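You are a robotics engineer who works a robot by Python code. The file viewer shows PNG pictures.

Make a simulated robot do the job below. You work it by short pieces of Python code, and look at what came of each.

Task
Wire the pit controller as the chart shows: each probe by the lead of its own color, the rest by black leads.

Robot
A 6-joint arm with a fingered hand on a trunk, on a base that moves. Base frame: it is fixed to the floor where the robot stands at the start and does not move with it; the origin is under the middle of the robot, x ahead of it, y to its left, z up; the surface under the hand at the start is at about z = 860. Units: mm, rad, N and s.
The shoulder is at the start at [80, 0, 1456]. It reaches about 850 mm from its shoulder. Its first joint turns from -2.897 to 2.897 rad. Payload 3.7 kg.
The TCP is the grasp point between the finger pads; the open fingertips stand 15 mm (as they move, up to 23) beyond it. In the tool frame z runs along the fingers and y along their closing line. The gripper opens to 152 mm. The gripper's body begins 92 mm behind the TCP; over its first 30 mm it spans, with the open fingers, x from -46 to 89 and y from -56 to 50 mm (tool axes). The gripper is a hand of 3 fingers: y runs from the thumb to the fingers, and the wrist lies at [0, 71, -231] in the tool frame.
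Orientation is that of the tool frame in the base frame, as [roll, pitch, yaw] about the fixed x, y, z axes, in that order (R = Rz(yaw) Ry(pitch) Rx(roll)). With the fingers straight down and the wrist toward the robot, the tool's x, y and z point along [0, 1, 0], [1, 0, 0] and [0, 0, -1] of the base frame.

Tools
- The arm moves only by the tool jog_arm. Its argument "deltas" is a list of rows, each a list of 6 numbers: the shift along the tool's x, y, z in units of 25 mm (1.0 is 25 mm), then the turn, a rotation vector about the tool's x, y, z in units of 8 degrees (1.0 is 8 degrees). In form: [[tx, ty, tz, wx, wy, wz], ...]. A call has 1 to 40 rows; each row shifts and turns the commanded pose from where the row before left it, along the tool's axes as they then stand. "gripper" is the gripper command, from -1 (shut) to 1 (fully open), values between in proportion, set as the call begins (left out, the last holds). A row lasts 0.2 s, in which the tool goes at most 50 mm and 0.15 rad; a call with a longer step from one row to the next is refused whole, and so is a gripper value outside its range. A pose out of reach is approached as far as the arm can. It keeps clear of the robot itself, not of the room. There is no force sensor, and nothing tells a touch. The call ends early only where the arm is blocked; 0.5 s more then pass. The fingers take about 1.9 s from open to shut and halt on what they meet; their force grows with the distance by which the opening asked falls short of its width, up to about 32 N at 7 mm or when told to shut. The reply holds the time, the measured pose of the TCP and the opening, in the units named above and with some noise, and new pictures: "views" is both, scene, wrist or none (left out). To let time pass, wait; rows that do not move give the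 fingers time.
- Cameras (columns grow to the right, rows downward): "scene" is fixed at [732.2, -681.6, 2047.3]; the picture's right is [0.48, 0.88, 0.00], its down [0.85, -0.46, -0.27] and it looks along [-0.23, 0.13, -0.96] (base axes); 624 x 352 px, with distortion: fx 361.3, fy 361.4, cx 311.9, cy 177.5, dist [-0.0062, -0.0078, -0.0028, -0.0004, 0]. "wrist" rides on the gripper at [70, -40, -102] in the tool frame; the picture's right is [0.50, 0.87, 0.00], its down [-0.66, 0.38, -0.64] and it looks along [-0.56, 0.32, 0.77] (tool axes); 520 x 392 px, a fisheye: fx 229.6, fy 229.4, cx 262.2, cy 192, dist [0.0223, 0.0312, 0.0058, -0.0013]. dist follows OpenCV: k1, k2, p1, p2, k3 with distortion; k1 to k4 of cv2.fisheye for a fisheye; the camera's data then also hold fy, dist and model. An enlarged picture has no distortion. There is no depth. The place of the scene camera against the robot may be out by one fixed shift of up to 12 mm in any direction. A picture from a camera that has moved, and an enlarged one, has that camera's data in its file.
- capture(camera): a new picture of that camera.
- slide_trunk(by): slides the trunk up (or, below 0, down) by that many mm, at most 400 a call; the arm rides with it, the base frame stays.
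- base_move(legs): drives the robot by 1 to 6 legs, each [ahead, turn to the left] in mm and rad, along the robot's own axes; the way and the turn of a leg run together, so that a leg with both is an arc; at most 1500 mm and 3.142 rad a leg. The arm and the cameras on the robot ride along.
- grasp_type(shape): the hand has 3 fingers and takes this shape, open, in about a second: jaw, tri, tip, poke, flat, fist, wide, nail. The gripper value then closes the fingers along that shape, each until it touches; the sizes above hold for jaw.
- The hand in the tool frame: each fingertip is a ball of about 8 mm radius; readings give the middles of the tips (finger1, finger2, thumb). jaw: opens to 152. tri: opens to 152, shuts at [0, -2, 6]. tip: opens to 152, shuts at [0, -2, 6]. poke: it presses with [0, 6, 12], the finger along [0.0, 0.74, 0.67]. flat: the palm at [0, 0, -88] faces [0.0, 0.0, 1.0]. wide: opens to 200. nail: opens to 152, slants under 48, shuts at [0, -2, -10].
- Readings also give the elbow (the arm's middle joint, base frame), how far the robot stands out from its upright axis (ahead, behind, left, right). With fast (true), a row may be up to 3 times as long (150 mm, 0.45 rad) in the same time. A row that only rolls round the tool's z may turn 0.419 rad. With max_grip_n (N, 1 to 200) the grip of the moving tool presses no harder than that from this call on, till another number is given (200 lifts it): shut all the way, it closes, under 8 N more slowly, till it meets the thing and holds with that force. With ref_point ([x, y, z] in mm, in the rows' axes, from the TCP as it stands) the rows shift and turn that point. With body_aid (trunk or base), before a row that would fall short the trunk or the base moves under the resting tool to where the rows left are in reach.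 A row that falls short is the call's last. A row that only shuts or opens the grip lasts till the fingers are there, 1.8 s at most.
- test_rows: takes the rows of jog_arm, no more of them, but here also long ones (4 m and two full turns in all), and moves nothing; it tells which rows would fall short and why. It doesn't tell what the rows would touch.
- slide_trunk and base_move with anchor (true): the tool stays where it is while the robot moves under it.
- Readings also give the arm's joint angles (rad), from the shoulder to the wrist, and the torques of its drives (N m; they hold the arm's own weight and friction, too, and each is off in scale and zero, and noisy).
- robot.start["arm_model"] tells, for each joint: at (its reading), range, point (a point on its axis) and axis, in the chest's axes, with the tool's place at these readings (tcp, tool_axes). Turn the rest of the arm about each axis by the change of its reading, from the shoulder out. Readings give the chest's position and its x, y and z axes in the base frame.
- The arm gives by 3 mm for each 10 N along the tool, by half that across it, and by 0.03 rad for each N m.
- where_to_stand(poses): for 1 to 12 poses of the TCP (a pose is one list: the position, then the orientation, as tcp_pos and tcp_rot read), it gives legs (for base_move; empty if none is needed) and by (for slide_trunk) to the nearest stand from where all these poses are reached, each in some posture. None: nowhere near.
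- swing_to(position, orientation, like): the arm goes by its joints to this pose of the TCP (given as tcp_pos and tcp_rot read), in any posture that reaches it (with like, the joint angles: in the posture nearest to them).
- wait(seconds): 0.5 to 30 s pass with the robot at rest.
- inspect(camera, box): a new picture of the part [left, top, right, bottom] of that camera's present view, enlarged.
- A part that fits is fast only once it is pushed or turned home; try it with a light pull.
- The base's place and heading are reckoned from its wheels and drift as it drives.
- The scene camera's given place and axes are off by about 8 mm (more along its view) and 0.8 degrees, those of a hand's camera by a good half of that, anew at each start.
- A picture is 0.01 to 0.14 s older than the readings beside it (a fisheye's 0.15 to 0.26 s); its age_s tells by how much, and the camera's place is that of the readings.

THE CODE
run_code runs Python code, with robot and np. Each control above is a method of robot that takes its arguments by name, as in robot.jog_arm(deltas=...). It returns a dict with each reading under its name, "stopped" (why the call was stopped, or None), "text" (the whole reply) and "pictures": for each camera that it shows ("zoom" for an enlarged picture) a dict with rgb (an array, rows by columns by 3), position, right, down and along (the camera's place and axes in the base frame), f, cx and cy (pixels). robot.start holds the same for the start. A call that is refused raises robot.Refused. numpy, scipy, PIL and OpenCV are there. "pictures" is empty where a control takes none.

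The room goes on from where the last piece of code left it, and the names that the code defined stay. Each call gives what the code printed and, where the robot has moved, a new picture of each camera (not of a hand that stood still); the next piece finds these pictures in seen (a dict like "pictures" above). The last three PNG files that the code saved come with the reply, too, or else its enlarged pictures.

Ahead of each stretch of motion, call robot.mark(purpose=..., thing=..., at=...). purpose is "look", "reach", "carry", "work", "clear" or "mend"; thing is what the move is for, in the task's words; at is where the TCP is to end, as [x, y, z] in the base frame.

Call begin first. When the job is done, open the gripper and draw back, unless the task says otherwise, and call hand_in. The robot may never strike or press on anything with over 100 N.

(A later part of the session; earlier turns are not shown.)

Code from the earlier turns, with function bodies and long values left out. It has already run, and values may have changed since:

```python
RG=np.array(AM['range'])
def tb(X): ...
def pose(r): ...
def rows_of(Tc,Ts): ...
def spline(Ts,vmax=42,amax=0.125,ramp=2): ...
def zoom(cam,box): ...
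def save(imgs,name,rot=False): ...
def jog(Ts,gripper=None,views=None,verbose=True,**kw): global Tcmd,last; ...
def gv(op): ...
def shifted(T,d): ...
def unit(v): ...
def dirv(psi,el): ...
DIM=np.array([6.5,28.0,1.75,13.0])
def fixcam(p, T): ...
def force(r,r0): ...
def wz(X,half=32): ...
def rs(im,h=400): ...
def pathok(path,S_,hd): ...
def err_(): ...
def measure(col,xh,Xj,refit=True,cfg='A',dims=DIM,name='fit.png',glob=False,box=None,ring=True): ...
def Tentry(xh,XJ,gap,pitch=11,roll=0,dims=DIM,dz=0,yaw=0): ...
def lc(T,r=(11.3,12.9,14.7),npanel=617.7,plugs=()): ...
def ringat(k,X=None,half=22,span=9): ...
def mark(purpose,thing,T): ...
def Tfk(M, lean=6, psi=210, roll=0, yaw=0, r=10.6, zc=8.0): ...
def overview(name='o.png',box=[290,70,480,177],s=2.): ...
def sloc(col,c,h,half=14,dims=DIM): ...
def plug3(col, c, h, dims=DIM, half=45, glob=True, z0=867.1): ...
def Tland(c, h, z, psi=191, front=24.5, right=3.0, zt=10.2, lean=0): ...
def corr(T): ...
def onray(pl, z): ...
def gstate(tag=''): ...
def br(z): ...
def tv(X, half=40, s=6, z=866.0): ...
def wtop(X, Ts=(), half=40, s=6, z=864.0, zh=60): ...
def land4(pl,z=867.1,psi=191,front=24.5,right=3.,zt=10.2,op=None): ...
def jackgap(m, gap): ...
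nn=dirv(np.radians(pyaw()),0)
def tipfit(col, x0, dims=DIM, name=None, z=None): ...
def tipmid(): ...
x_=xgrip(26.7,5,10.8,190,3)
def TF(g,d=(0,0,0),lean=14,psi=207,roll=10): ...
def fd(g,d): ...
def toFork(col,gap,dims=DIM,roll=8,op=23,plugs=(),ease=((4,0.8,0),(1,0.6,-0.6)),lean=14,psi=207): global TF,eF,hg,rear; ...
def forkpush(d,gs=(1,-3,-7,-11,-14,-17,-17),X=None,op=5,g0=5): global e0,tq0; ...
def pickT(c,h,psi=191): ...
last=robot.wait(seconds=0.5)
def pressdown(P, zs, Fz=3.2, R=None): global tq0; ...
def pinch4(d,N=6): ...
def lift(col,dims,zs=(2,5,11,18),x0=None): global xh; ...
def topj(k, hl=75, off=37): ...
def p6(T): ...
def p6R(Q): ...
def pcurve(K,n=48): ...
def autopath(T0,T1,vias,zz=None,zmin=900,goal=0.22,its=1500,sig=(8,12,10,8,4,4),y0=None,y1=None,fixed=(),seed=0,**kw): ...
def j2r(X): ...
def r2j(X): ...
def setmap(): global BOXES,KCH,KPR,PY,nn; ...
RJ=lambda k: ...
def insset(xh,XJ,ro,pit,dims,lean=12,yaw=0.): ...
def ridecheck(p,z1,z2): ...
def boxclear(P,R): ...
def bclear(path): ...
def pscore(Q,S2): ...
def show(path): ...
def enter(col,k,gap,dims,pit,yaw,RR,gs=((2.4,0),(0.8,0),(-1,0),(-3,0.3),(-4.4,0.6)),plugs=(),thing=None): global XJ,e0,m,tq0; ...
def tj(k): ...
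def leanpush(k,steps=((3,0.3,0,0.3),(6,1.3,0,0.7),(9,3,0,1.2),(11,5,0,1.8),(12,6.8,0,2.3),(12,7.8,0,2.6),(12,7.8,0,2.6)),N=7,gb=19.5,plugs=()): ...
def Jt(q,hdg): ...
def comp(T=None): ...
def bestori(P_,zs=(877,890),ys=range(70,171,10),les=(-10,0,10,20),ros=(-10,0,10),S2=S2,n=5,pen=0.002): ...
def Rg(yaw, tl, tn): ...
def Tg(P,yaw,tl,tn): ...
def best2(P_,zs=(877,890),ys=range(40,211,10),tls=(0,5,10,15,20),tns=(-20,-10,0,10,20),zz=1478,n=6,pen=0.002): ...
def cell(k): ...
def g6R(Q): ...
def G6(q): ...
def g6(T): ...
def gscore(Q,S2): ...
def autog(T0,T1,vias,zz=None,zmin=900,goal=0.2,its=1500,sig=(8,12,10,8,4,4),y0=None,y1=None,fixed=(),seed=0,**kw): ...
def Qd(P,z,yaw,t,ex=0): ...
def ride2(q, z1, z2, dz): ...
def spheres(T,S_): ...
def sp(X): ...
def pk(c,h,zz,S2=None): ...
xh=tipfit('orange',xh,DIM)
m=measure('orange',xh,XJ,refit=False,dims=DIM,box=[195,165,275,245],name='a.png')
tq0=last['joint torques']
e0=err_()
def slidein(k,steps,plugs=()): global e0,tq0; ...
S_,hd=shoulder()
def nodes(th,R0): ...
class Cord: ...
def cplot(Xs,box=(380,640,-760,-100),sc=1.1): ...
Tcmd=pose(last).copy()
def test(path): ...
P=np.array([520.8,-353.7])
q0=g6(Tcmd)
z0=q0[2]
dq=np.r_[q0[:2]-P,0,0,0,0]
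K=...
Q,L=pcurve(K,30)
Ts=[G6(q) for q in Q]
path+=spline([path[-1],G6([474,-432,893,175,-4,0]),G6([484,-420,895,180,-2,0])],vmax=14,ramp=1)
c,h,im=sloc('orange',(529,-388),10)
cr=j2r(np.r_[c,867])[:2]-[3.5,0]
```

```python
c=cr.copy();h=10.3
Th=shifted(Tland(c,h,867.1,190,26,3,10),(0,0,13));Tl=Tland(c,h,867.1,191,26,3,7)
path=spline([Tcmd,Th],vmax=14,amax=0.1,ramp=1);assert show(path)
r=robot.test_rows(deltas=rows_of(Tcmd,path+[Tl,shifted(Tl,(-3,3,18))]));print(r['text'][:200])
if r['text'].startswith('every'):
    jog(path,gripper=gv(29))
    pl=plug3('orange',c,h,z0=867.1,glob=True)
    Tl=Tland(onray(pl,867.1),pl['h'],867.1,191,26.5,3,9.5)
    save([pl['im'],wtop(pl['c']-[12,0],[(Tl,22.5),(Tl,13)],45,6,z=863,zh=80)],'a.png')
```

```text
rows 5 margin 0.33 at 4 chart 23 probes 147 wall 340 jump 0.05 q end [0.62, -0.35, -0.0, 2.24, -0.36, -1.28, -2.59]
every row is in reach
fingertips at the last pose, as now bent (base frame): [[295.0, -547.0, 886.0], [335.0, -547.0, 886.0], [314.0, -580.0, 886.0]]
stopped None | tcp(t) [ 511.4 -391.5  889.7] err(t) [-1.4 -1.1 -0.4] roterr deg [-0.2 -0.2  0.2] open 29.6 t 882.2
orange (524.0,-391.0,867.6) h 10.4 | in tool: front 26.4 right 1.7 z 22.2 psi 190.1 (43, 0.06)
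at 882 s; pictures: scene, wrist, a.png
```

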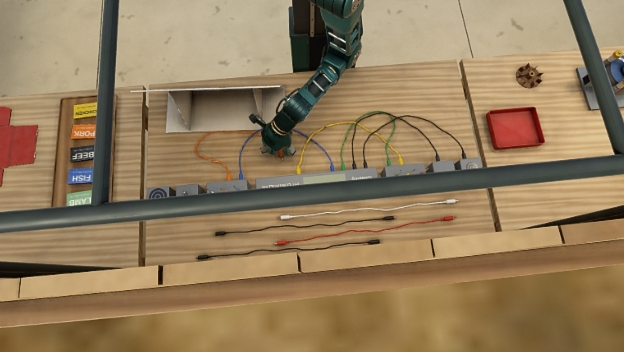

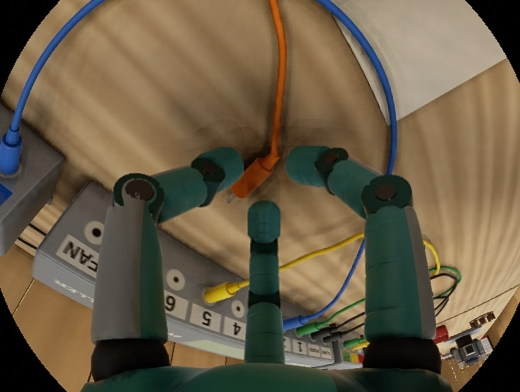

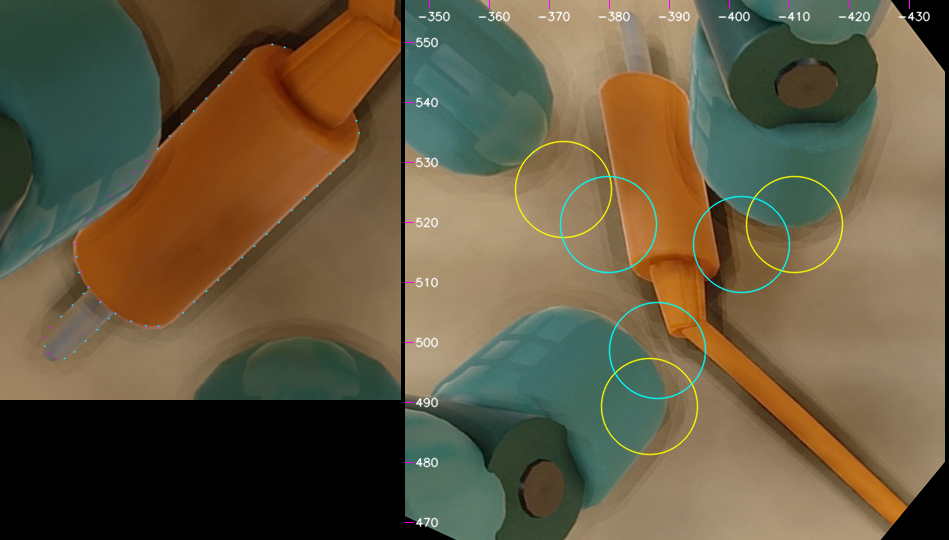

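```python
def landpick(col,dims,thing,Tto,z=867.4,zt=6.5,front=25.4,right=3.3,zs=(2,5,10,14),psi=191):
    global tq0,e0,pl
    tq0=last['joint torques'];e0=err_()
    land4(pl,z=z,psi=psi,front=front,right=right,zt=zt);F=force(last,tq0);print(F,err_()-e0)
    pl=plug3(col,onray(pl,z),pl['h'],dims,z0=z,glob=True);a2=dirv(np.radians(pl['psi']),0);fr_,ri_=pl['Ft']@a2,pl['Ft']@[-a2[1],a2[0],0]
    if pl['Ft'][2]<9.0 and front-2.2<fr_<front+1.5 and 1.8<ri_<5.2 and abs(pl['psi']-psi)<3.5:
        pinch4([0,0,0.2]);mark('carry',thing,Tto);lift(col,dims,zs=zs);return True
    save([pl['im']],'a.png');return False
XJ=RJ('j6')+[0,0,1];landpick('orange',DIM,'orange lead, left plug',Tentry(x_,XJ,0,4,0,DIM))
```

```text
rows 3 margin 0.36 at 0 chart 38 probes 147 wall 339 jump 0.02 q end [0.61, -0.36, -0.0, 2.18, -0.36, -1.22, -2.58]
stopped None | tcp(t) [ 514.  -390.3  875.9] err(t) [ 0.3 -1.7  1.6] roterr deg [ 0.1 -0.3  0.1] open 30.1 t 883.0
[ 0.6 -0.1 -2.5] [ 1.7 -0.6  2. ]
orange (525.1,-392.3,866.0) h 10.2 | in tool: front 24.6 right 4.0 z 10.0 psi 191.2 (48, 0.17)
at 883 s; pictures: scene, wrist, a.png
```

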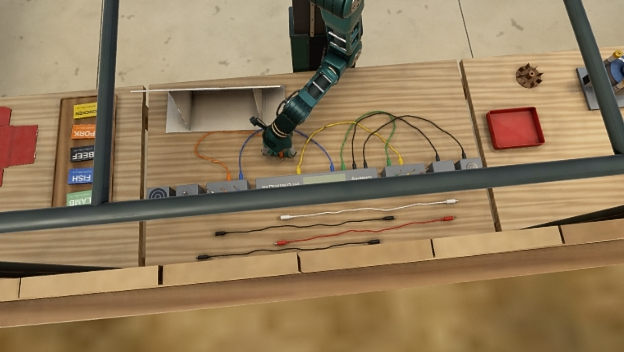

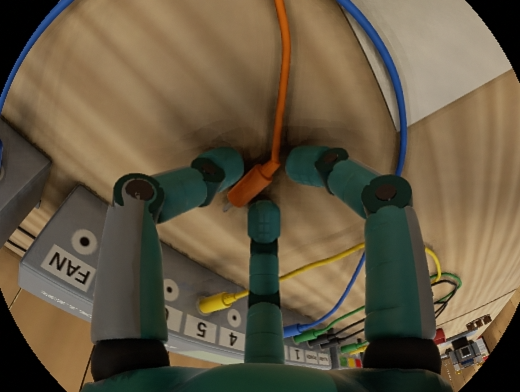

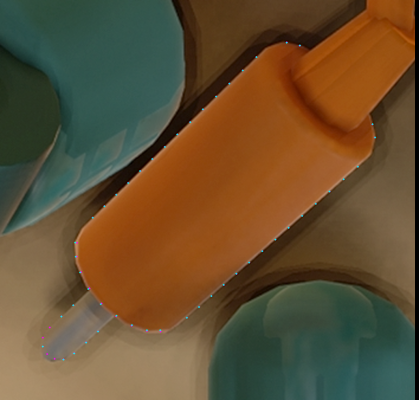

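```python
jog([shifted(Tcmd,(-0.3,0.8,-1.2))],verbose=False);F=force(last,tq0);print(F,err_()-e0)
pl=plug3('orange',onray(pl,867.),pl['h'],z0=867.,glob=False)
if pl['Ft'][2]<9.3 or F[2]<-4:
    pinch4([0,0,0.3]);mark('carry','orange lead, left plug',Tentry(x_,XJ,0,4,0,DIM));lift('orange',DIM,zs=(2,5,10,14))
else: save([pl['im']],'a.png')
```

```text
[ 1.   1.7 -6.3] [ 1.9 -1.3  3.1]
orange (525.5,-392.4,868.0) h 10.2 | in tool: front 24.9 right 4.2 z 7.9 psi 191.1 (48, 0.15)
shut open 18.5 tips [[9.8, 5.7, 2.7], [-12.3, 7.0, 3.8], [-0.3, -15.2, 4.3]] d23 25.2 z 875.0 err 1.6
[-0.4  1.6 -3.4]
rows 4 margin 0.34 at 3 chart 37 probes 148 wall 339 jump 0.02 q end [0.6, -0.36, -0.0, 2.23, -0.36, -1.27, -2.6]
up open 17.4 tips [[9.3, 5.1, 2.6], [-9.7, 5.3, 2.5], [-0.2, -15.1, 4.7]] d23 22.6 z 885.9 err -1.5
front 25.2 right 5.2 z 9.6 psi 187.6 el 1.5 (23, 0.31) tip [-37.2 -10.2   9.9]
at 886 s; pictures: scene, wrist, b.png, a.png
```

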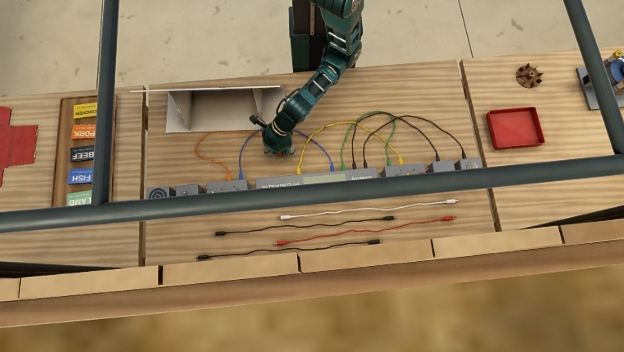

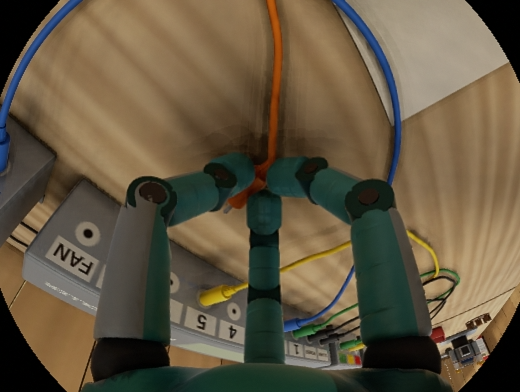

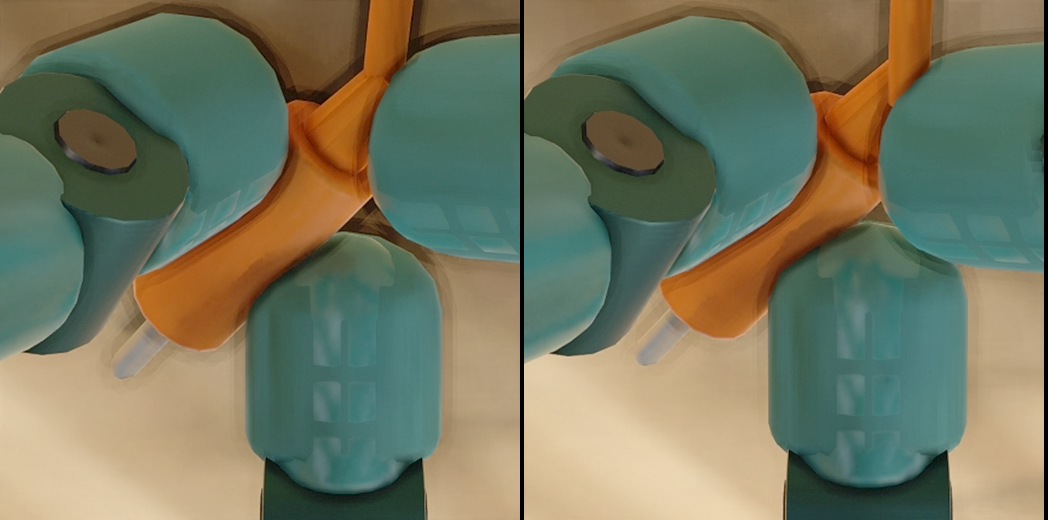

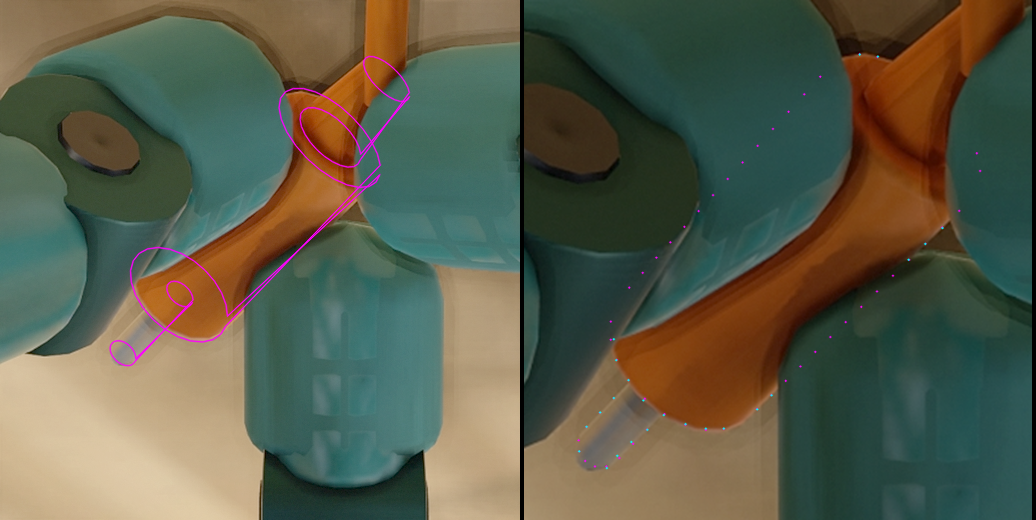

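```python
PL=(RJ('j5')[1],);RR=(10,10,15.8)
for zz in(1406,1440,1478):
    print(zz,[(ro,np.round(pathok(insset(xh,XJ,ro,4.5,DIM),np.r_[S_[:2],zz],hd)[4][:,1],2).tolist()) for ro in(5,10,15)])
    print('   fork',[((psi,le,ro),np.round(pathok([Tfk(XJ+[-g_,0,0],le,psi,ro,PY,r=12.3) for g_ in(52,32)],np.r_[S_[:2],zz],hd)[4][:,1],2).tolist()) for psi,le,ro in((207,12,8),(205,9,8),(205,9,14),(203,8,12))])
for psi,le,ro in((205,9,8),(205,9,14),(203,8,12)):
    Ts=[Tfk(XJ+[-g_,0,0],le,psi,ro,PY,r=12.3) for g_ in(52,32)];test(Ts);print(lc(Ts[1],r=(10,10,10),npanel=XJ[0],plugs=PL),pathok(Ts,S_,hd)[:2])
```

```text
1406 [(5, [-0.2, -0.17, -0.3]), (10, [-0.17, -0.14, -0.27]), (15, [-0.13, -0.1, -0.22])]
   fork [((207, 12, 8), [-0.32, -0.27]), ((205, 9, 8), [-0.28, -0.23]), ((205, 9, 14), [-0.23, -0.18]), ((203, 8, 12), [-0.23, -0.18])]
1440 [(5, [-0.23, -0.2, -0.32]), (10, [-0.19, -0.17, -0.28]), (15, [-0.16, -0.13, -0.25])]
   fork [((207, 12, 8), [-0.33, -0.29]), ((205, 9, 8), [-0.3, -0.25]), ((205, 9, 14), [-0.25, -0.21]), ((203, 8, 12), [-0.25, -0.21])]
1478 [(5, [-0.24, -0.21, -0.32]), (10, [-0.21, -0.18, -0.29]), (15, [-0.17, -0.14, -0.25])]
   fork [((207, 12, 8), [-0.34, -0.29]), ((205, 9, 8), [-0.31, -0.26]), ((205, 9, 14), [-0.26, -0.21]), ((203, 8, 12), [-0.26, -0.22])]
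every row is in reach | fingertips at the last pose, as now bent (base frame): [[382.0, -570.0, 904.0], [400.0, -568.0, 908.0], [392.0, -590.0, 903.0]]
[12.  32.7 14.3] (array([0.3, 0.4]), array([32.3, 42. ]))
every row is in reach | fingertips at the last pose, as now bent (base frame): [[382.0, -570.0, 904.0], [400.0, -569.0, 909.0], [392.0, -589.0, 901.0]]
[12.6 32.7 15.5] (array([0.3, 0.4]), array([21.8, 29.3]))
every row is in reach | fingertips at the last pose, as now bent (base frame): [[382.0, -570.0, 904.0], [401.0, -569.0, 909.0], [392.0, -589.0, 902.0]]
[10.8 33.  15.2] (array([0.3, 0.4]), array([28.8, 36.2]))
at 886 s; pictures: scene, wrist
```

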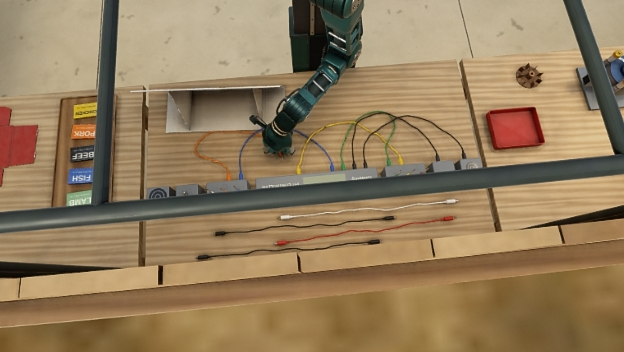

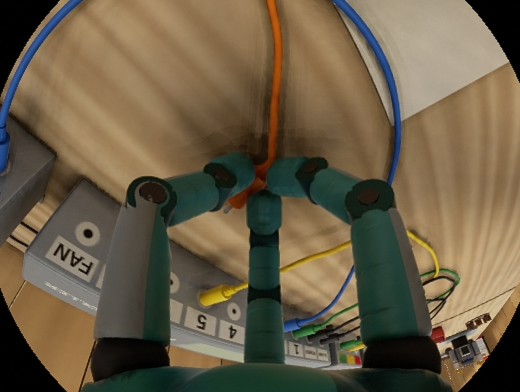

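```python
RG[1,0]=-0.42
RO=10;XJ=RJ('j6')+[0,0,1]
Tp=corr(Tentry(xh,XJ,7.5,4.5,RO,DIM,yaw=0.3))
path=spline([Tcmd,G6([532,-383,899,195,1,3]),G6([558,-373,908,189,3,8]),shifted(Tp,(-7,0,0)),Tp],vmax=14,amax=0.1,ramp=2);assert show(path)
jog(path);gstate()
def look(col,k,dims,hl=50,off=15):
    global xh,m
    xh=tipfit(col,xh,dims)
    m=measure(col,xh,XJ,refit=False,dims=dims,box=[190,162,275,247],name='a.png')
    save([topj(k,hl=hl,off=off)],'b.png');print(tb(pose(last)[:3,3]),err_())
look('orange','j6',DIM)
```

```text
rows 8 margin 0.07 at 0 chart 39 probes 115 wall 285 jump 0.08 q end [0.5, -0.16, -0.0, 2.19, -0.35, -1.58, -2.29]
stopped None | tcp(t) [ 579.3 -369.   908.7] err(t) [-0.  -1.3 -0.7] roterr deg [ 0.2 -0.1  0.3] open 17.4 t 887.8
 open 17.4 tips [[9.3, 5.1, 2.6], [-9.7, 5.3, 2.5], [-0.2, -15.1, 4.7]] d23 22.6 z 908.7 err -0.7
front 25.5 right 5.1 z 9.4 psi 188.0 el 0.2 (25, 0.16) tip [-37.4 -10.4   9.5]
front [-24.5  -8.6   9.4] psi 188.0 el 0.2 tip [-37.4 -10.4   9.5] (25, 0.18)
jack [ 621.5 -374.2  901.1] (34, 17, 0.25) tip-jack [-2.9  1.3  1.2] plug yaw -0.8 pitch 5.5
[ 579.3 -369.   908.7] [-0.  -1.3 -0.7]
at 888 s; pictures: scene, wrist, a.png, b.png
```

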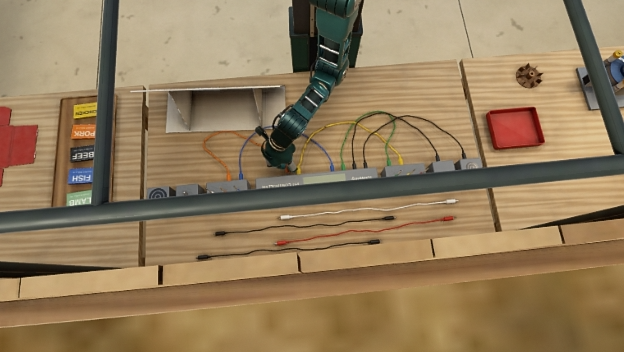

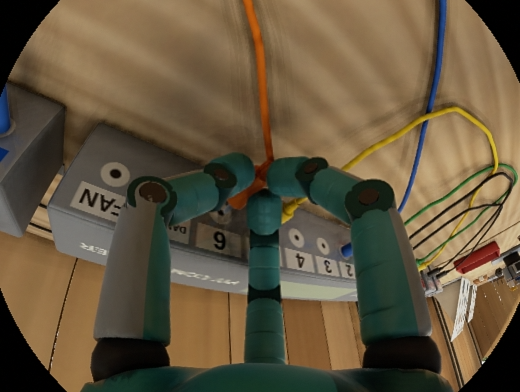

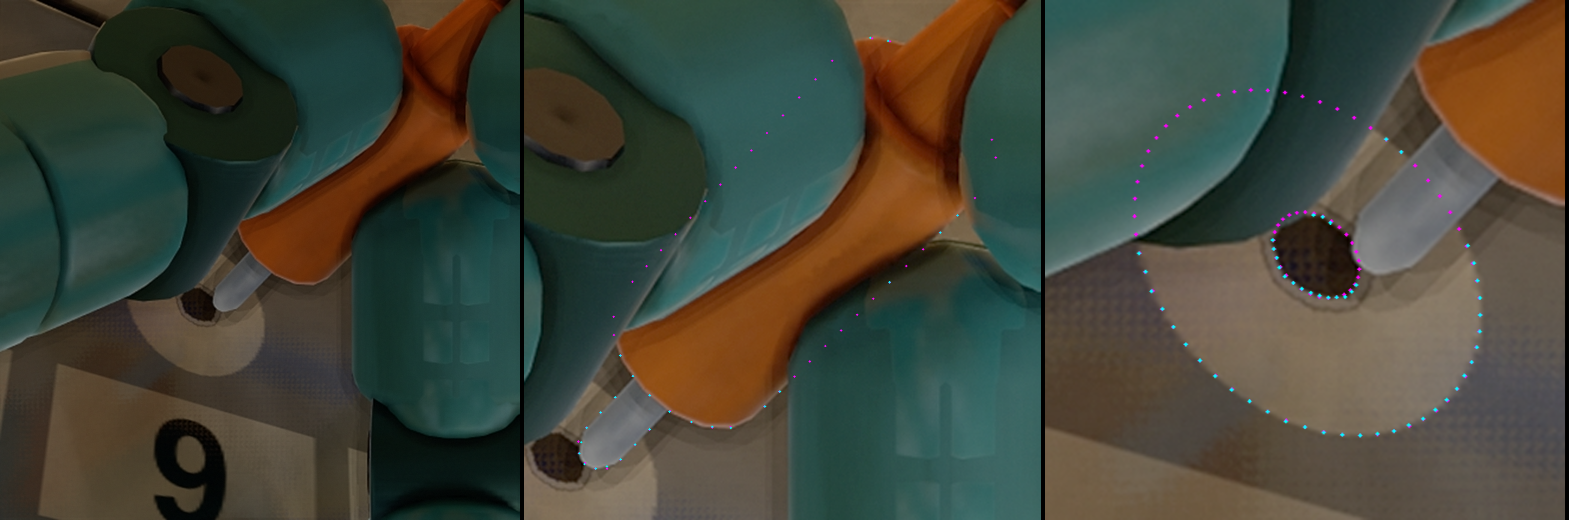

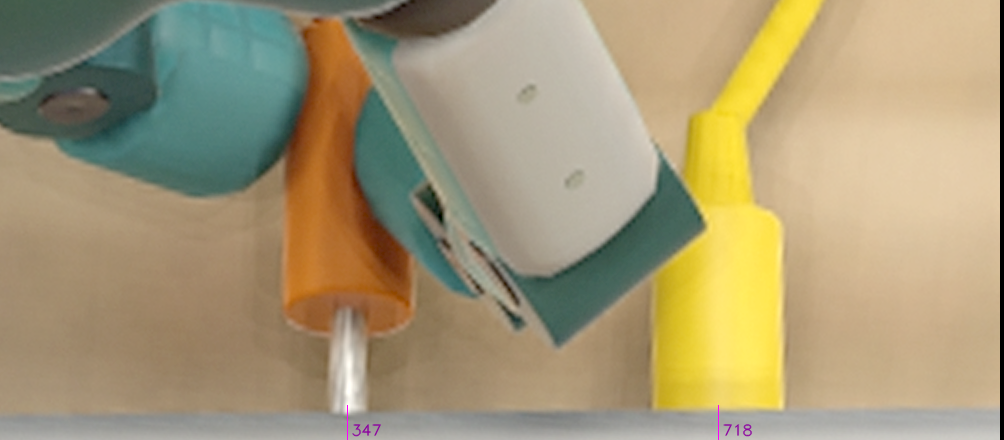

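```python
def panelfit(keys,dX=np.zeros(3),extra=None):
    # common shift of the panel from the rays to several rings
    A=[];b=[];ims=[]
    for k in keys:
        X=RJ(k)+dX;xj,im=ringat(k,X,span=7);ims.append(im);o=tb(fixcam(wz(X,22),pose(last))['position']);d=unit(xj-o);Pm=(np.eye(3)-np.outer(d,d))*140/np.linalg.norm(xj-o)
        A.append(Pm);b.append(Pm@(xj-RJ(k)))
    if extra is not None:
        k,xj,o=extra;d=unit(xj-o);Pm=np.eye(3)-np.outer(d,d);A.append(Pm);b.append(Pm@(xj-RJ(k)))
    A=np.vstack(A);b=np.concatenate(b);s=np.linalg.lstsq(A,b,rcond=None)[0];print('shift',s.round(2),'res',(A@s-b).reshape(-1,3).round(1).tolist());return s,ims
o=tb(fixcam(m['p'],m['T'])['position'])
s,ims=panelfit(('F','j4','j3'),np.array([-1.5,-1,-0.5]),('j6',m['xj'],o));print('jack',RJ('j6')+s,'tip-jack',m['tip']-RJ('j6')-s);save(ims,'a.png')
for g in(4,5,5.7): jackgap(m,g)
```

```text
F [ 623.2 -446.7  900.3] (57, 28, 0.43) vs [-0.7  0.7  0.5]
j4 [ 620.8 -301.5  901.3] (60, 30, 0.44) vs [-3.1 -2.5  1.5]
j3 [ 620.2 -265.6  901.6] (60, 30, 0.47) vs [-3.8 -3.7  1.8]
shift [-1.9 -0.6 -0.8] res [[-0.2, -0.2, -0.3], [0.2, -0.0, 0.1], [0.3, -0.1, 0.1], [-0.1, 0.3, 0.1]]
jack [ 623.5 -372.8  899.6] tip-jack [-5.  -0.2  2.8]
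ray [ 0.7  0.4 -0.6] jack [ 622.6 -373.6  900.3] tip-jack [-4.   0.7  2.1]
ray [ 0.7  0.4 -0.6] jack [ 623.6 -373.1  899.5] tip-jack [-5.   0.2  2.9]
ray [ 0.7  0.4 -0.6] jack [ 624.3 -372.7  899. ] tip-jack [-5.7 -0.2  3.4]
at 888 s; pictures: a.png
```

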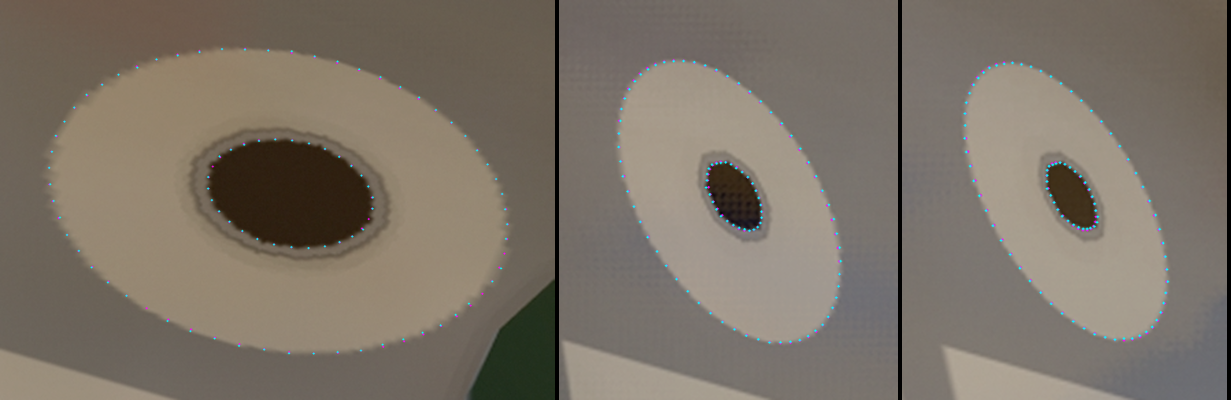

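```python
XJ=jackgap(m,5.4)
mark('work','orange lead plug in jack 6',Tentry(xh,XJ,-13,4,RO,DIM))
jog([corr(Tentry(xh,XJ,g,4.5,RO,DIM,yaw=0.3)) for g in(4.5,3.2)],verbose=False)
look('orange','j6',DIM)
```

```text
ray [ 0.7  0.4 -0.6] jack [ 624.  -372.9  899.2] tip-jack [-5.4 -0.1  3.2]
front 25.1 right 5.3 z 9.1 psi 187.9 el 0.3 (26, 0.18) tip [-37.1 -10.5   9.1]
front [-24.2  -8.7   9.1] psi 187.9 el 0.3 tip [-37.1 -10.5   9.1] (25, 0.31)
jack [ 622.3 -374.1  902. ] (39, 30, 0.23) tip-jack [-1.7  1.3 -2.3] plug yaw -0.3 pitch 4.4
[ 581.7 -368.9  906.5] [ 0.1 -0.9 -0.4]
at 889 s; pictures: scene, wrist, a.png, b.png
```

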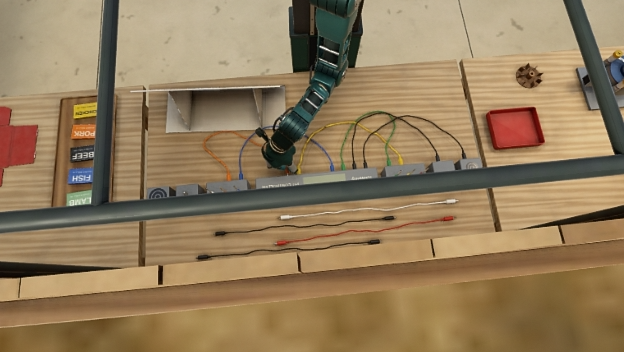

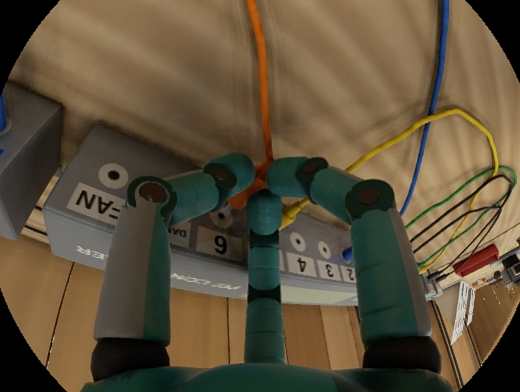

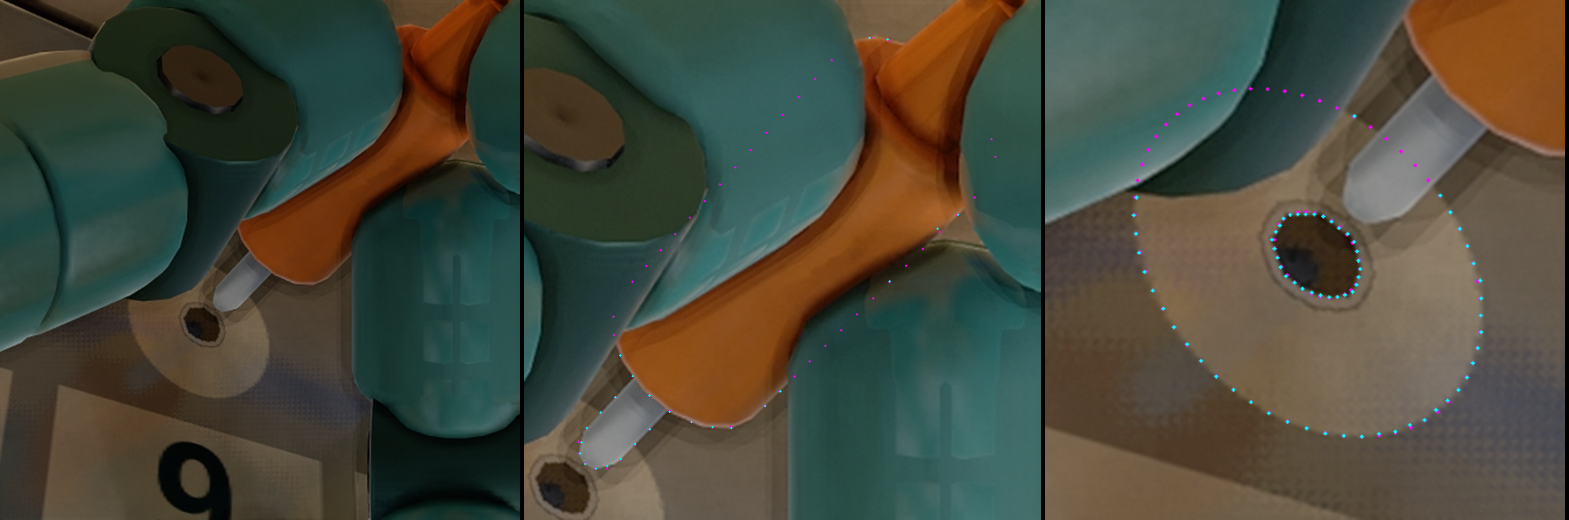

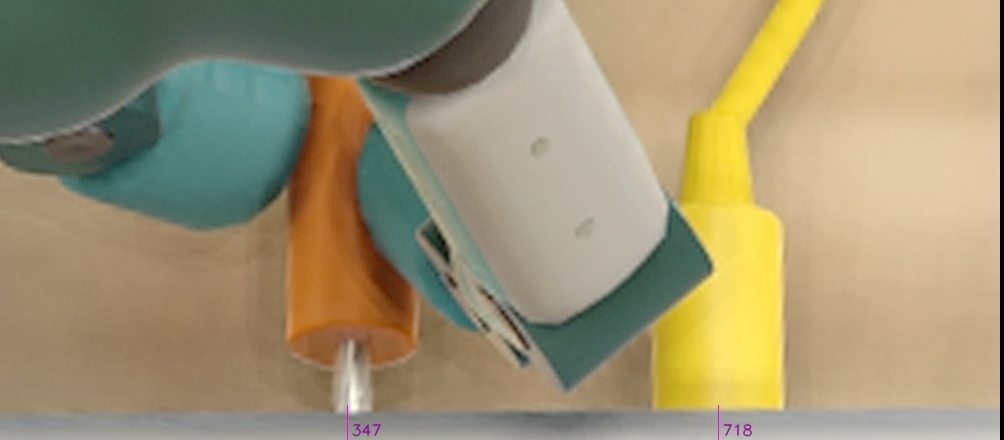

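```python
XJ=jackgap(m,3.1)
slidein('j6',((0.6,-0.6,1.2),(2.0,-0.6,1.3),(3.6,-0.6,1.3),(5.4,-0.6,1.5),(7.0,-0.6,1.7)),PL)
```

```text
ray [ 0.7  0.4 -0.6] jack [ 623.7 -373.3  900.9] tip-jack [-3.1  0.6 -1.2]
rows 5 margin 0.28 at 0 chart 56 probes 109 wall 274 jump 0.00 q end [0.47, -0.13, -0.0, 2.15, -0.37, -1.6, -2.28]
F [ 2.1 -0.2  1.7] err [-2.1 -0.4  0.4] [ 0.4 32.1 13.7]
 open 17.3 tips [[9.3, 5.1, 2.6], [-9.7, 5.3, 2.5], [-0.2, -15.1, 4.7]] d23 22.6 z 908.6 err -0.0
at 890 s; pictures: scene, wrist, a.png
```

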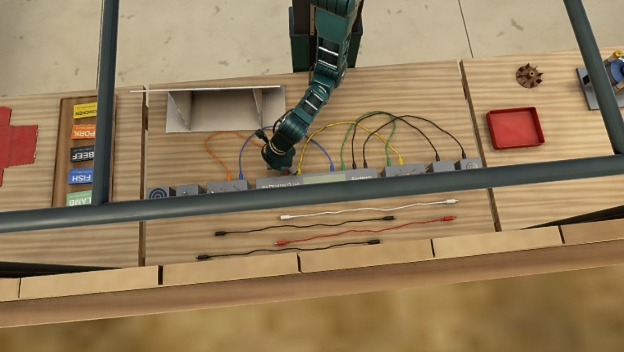

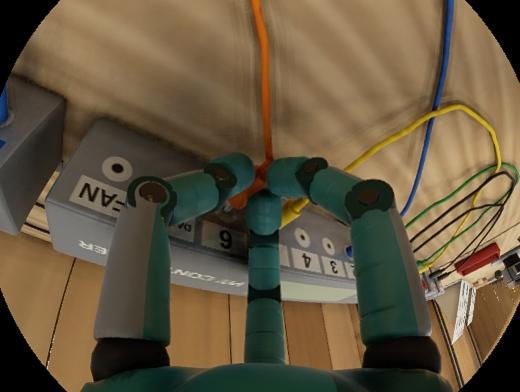

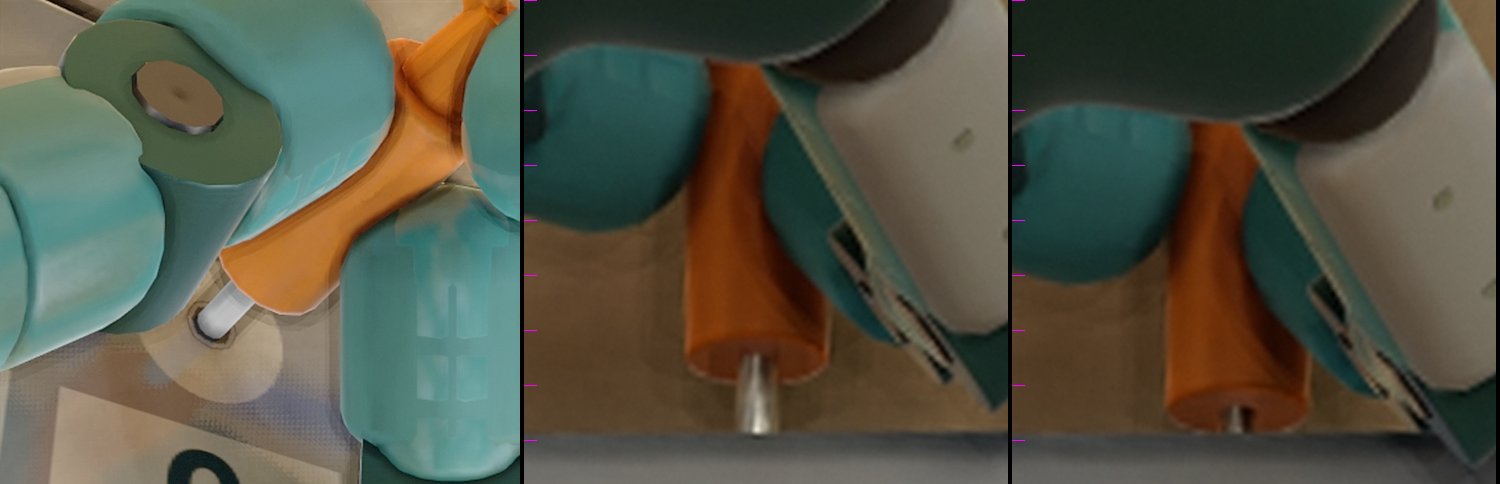

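```python
print((comp()*100).round(0))
leanpush('j6',steps=((3,0.5,0,0.2),(6,1.6,0,0.4),(9,3.3,0,0.7),(11,5.3,0,1.0),(12,7.4,0,1.3),(12,8.6,0,1.5),(12,8.6,0,1.5)),plugs=PL)
```

```text
[[ 58. -15.   9.]
 [-15.  45.  -8.]
 [  9.  -8.   2.]]
rows 7 margin 0.18 at 4 chart 44 probes 112 wall 280 jump 0.06 q end [0.56, -0.24, -0.0, 2.21, -0.25, -1.38, -2.21]
F [ 7.6 -0.6 -0.9] err [-3.4  0.6  1.6] [ 3.2 33.9 13.3]
 open 17.3 tips [[9.9, 5.7, 3.1], [-8.5, 5.3, 3.6], [0.5, -13.1, 5.1]] d23 20.5 z 909.8 err 1.1
at 892 s; pictures: scene, wrist, a.png
```

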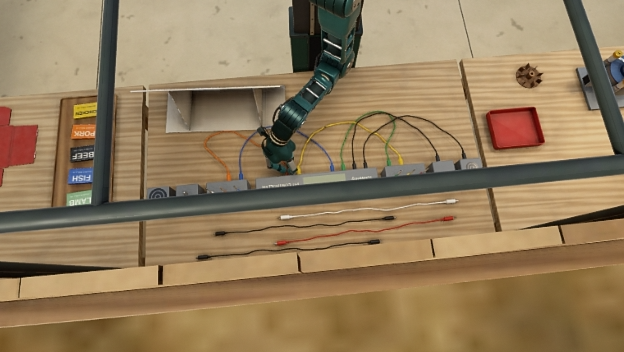

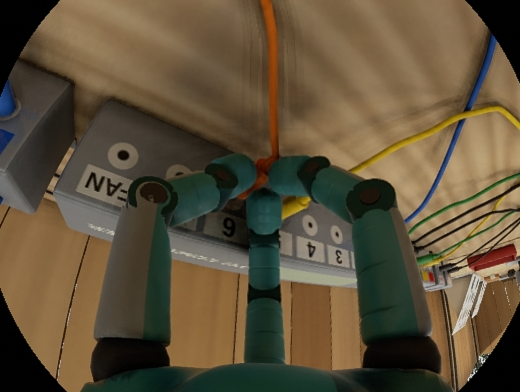

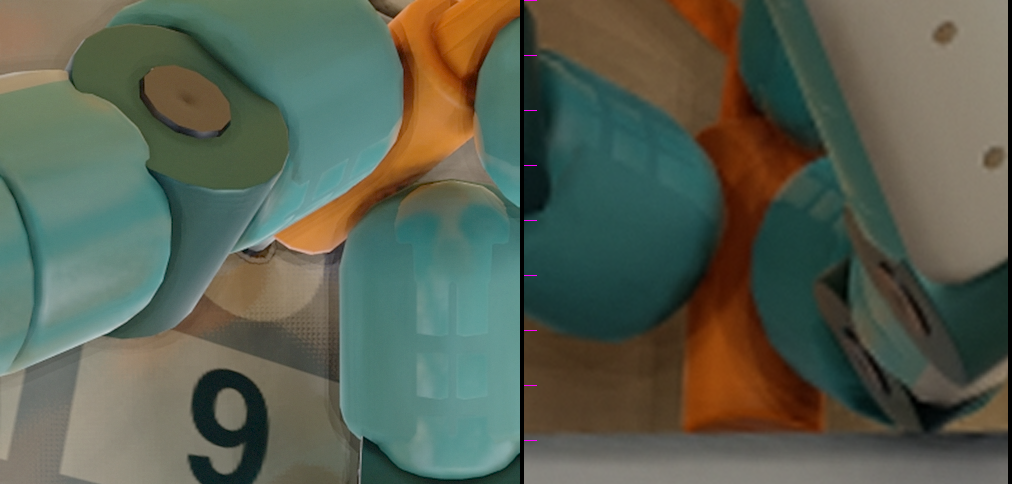

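```python
def morepush(k,steps,N=7,plugs=()):
    T0=Tcmd.copy();jog([shifted(T0,nn*a+[0,b,c_]) for a,b,c_ in steps],gripper=gv(7.5),max_grip_n=N,verbose=False)
    print('F',force(last,tq0),'err',err_()-e0,lc(pose(last),r=RR,npanel=XJ[0],plugs=plugs));gstate()
    save([br(zoom('wrist',[195,160,275,240]))[:484],tj(k)],'a.png')
morepush('j6',((0.3,-0.2,1.2),(1.5,-0.3,1.5),(2.5,-0.4,1.7),(2.5,-0.4,1.7)),plugs=PL)
```

```text
F [ 4.8  0.  -1.1] err [-3.2  0.1  1.2] [ 1.  35.2 14.5]
 open 16.2 tips [[11.3, 6.6, 4.0], [-6.7, 4.0, 1.8], [-0.5, -11.4, 4.0]] d23 16.7 z 911.1 err 0.7
at 893 s; pictures: scene, wrist, a.png
```

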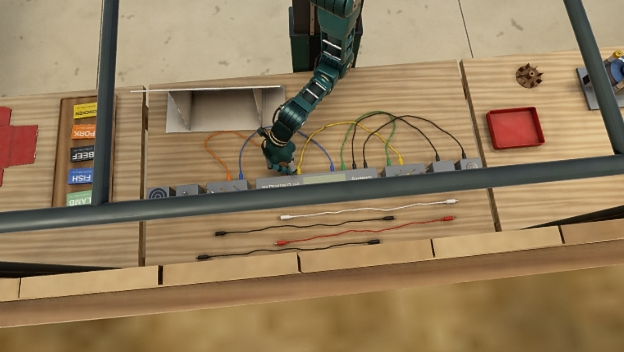

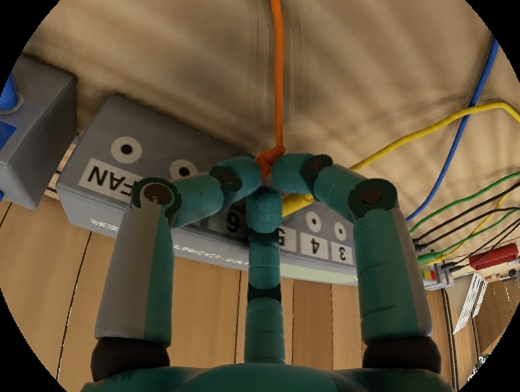

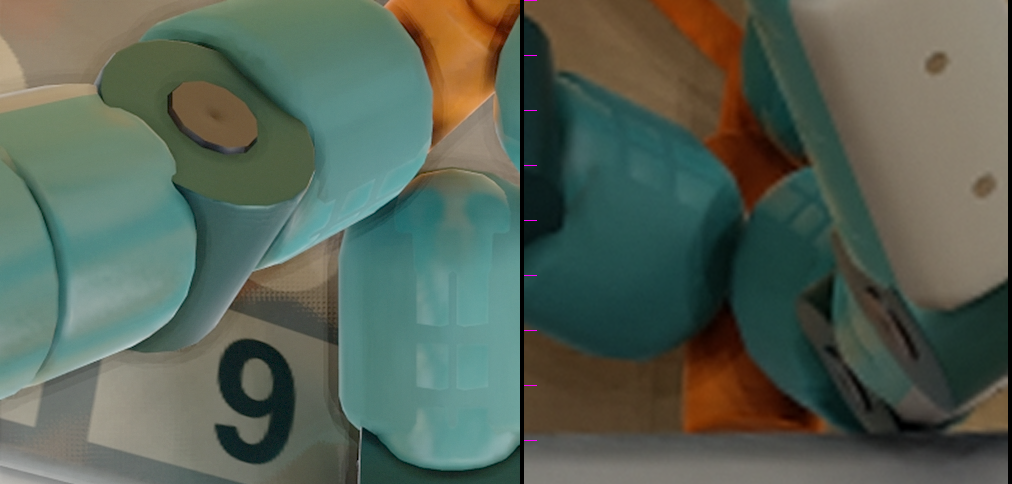

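```python
toFork('orange',6.8,roll=8,op=24,plugs=PL,ease=((2,0,0),(1,0,0)),lean=10,psi=205)
save([tj('j6')],'b.png');print((comp()*100).round(0))
```

```text
rows 8 margin 0.13 at 7 chart 28 probes 118 wall 283 jump 0.11 q end [0.67, -0.29, -0.0, 2.25, -0.08, -1.29, -2.66]
[[-5.9 -4.9 -1.9  4.6 11.  17.5 24.  27.2]
 [33.4 33.4 33.6 33.6 33.2 32.3 30.9 30. ]
 [10.3 10.1 10.1  9.6  8.7  9.6 12.8 14.8]]
stopped None | tcp(t) [ 565.7 -374.   908.8] err(t) [ 0.3 -0.6  1.1] roterr deg [-0.2  0.   0.2] open 25.6 t 895.9
hole [ 623.8 -371.9  901. ] gap 8.4 yaw -1.4 pitch 6.1 rear [ 587.6 -371.   897.1] (22, 0.08)
pair vs rear face: axial -9.8 left -3.0 up 6.6 pair [ 577.1 -373.7  902.7]
[ 623.7 -373.3  900.9] [ 576.8 -374.   904.9]
[[ 54. -11.  19.]
 [-11.  49. -10.]
 [ 19. -10.   7.]]
at 896 s; pictures: scene, wrist, a.png, b.png
```

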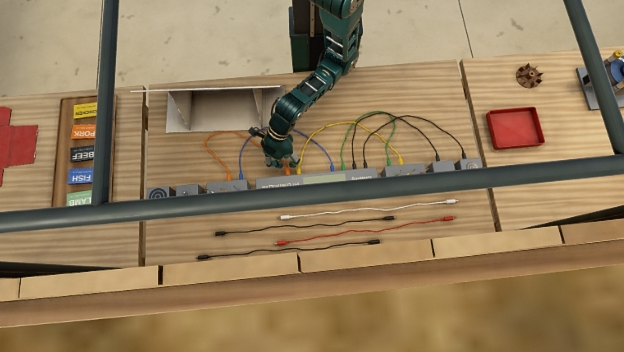

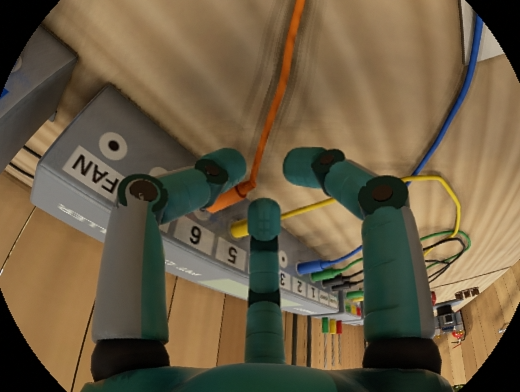

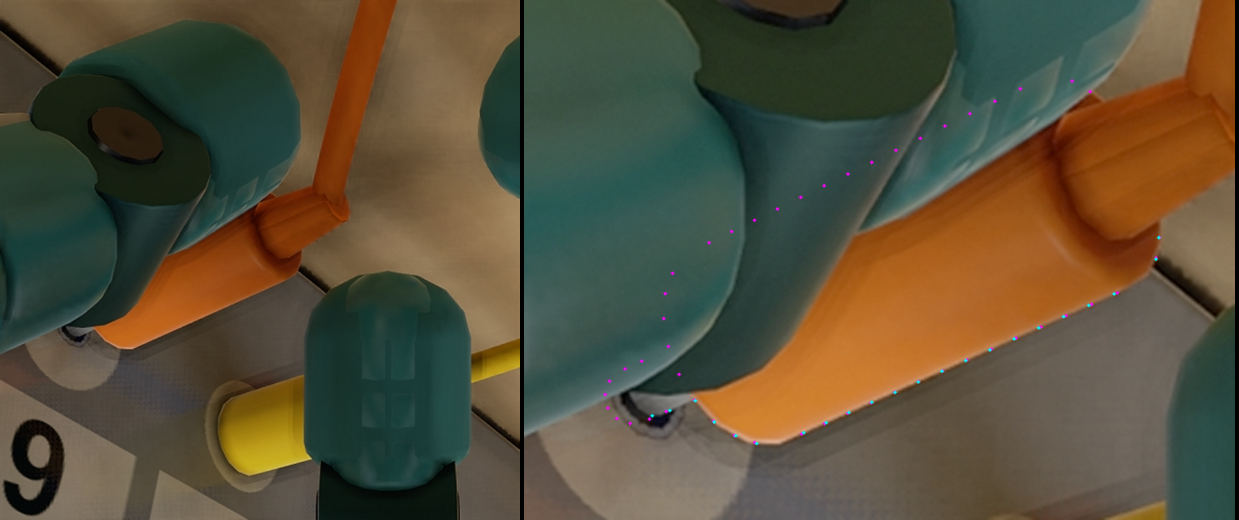

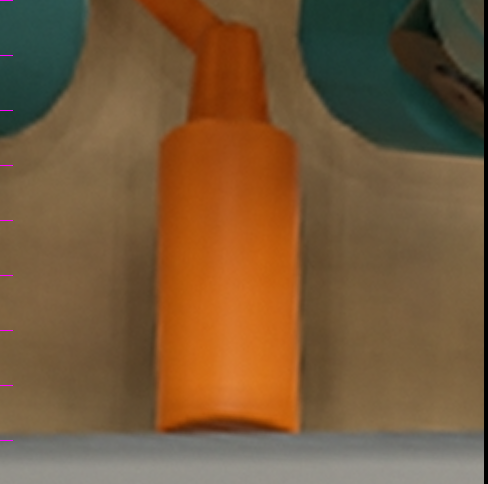

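```python
d=np.array([0,2.7,-6.9])
jog([TF(7.5,d*[1,1,0.5]),TF(6,d)],verbose=False)
forkpush(d,(1,-3,-7,-11,-15,-18,-20,-20),g0=4)
save([tj('j6')],'a.png')
```

```text
[[6.4, 2.7, 4.4], [-5.9, 2.3, 3.5], [-0.3, -10.6, 5.0]] 898.6
rows 8 margin 0.14 at 0 chart 35 probes 112 wall 278 jump 0.01 q end [0.56, -0.23, -0.0, 2.2, -0.15, -1.31, -2.57]
F [23.7  0.7 -1.7] err [-12.4   0.7  -1.7] tips [ 573.5 -373.7  897.6] [ 584.6 -373.3  900.7] [[7.2, 5.5, 5.2], [-4.7, 3.0, 3.9], [-0.1, -11.8, 5.6]] 900.7
at 901 s; pictures: scene, wrist, a.png
```

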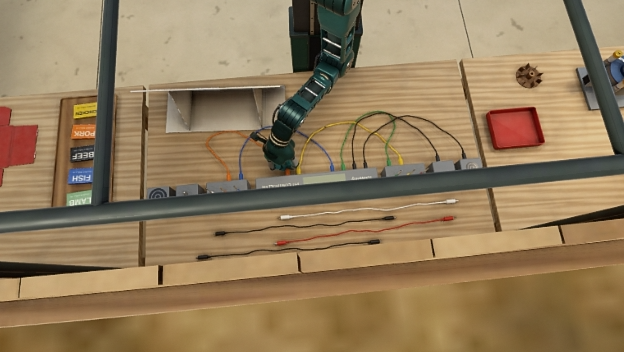

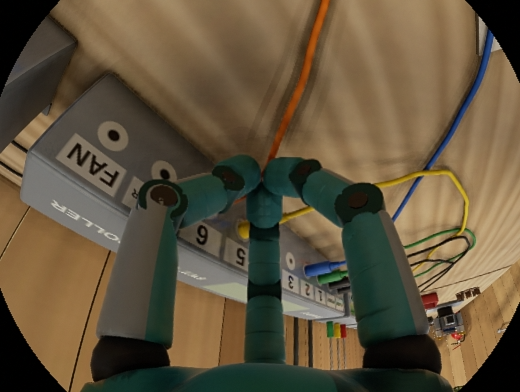

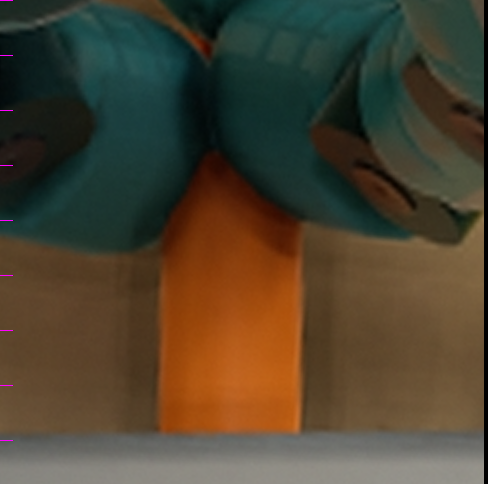

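```python
T0=Tcmd.copy();jog([shifted(T0,x) for x in((0,0,1.2),(0,0,2.4),(0,0,3.2),(0,0,3.2))],gripper=gv(5),verbose=False)
print('F',force(last,tq0),'err',err_()-e0,tipmid());save([tj('j6')],'a.png')
```

```text
F [14.7  0.5 -1.9] err [-6.8  1.  -1. ] [ 590.6 -372.1  904.4]
at 902 s; pictures: scene, wrist, a.png
```

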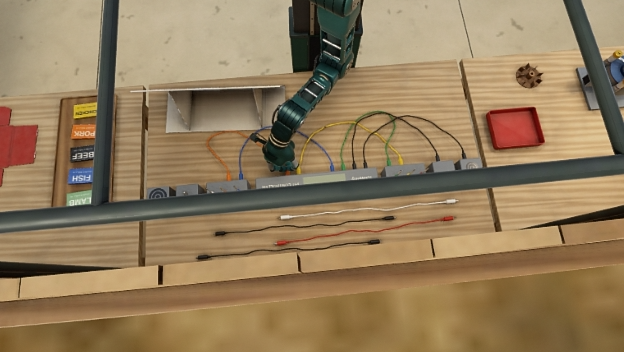

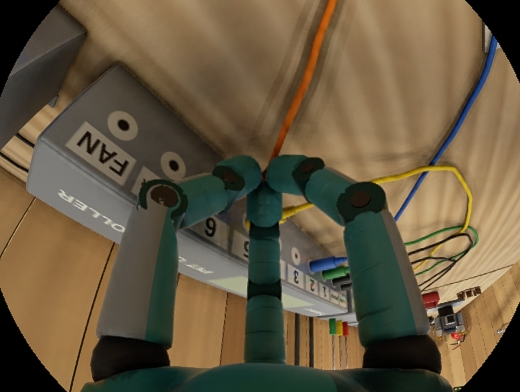

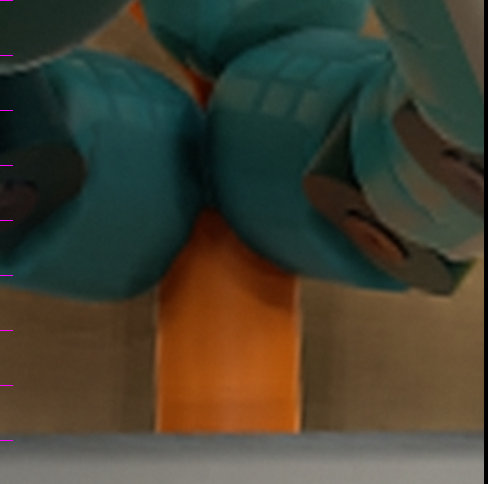

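```python
d2=d+[0,0,3.0]
Tb=G6([572,-368,950,192,5,4]);mark('clear','orange lead plug in jack 6',Tb)
jog([TF(g,fd(g,d2)) for g in(-15,-10,-7)],gripper=gv(5),verbose=False)
T2=TF(-4,d2+[0,0,2.0]);path=[TF(-6,d2+[0,0,1.2]),T2]+spline([T2,TF(0,d2+[0,0,9]),Tb],vmax=14,ramp=1);assert show(path)
jog(path,gripper=gv(26))
save([tj('j6'),rs(br(wz(XJ+[-8,0,0],24)),484)],'a.png')
overview('o.png',box=[175,105,485,280],s=2.6)
```

```text
rows 7 margin 0.15 at 2 chart 36 probes 119 wall 291 jump 0.11 q end [0.44, -0.17, -0.0, 2.34, -0.43, -1.65, -2.38]
stopped None | tcp(t) [ 571.9 -370.4  950. ] err(t) [-0.1 -2.4  0. ] roterr deg [-0.  -0.1  0.1] open 26.1 t 904.9
at 905 s; pictures: scene, wrist, a.png, o.png
```

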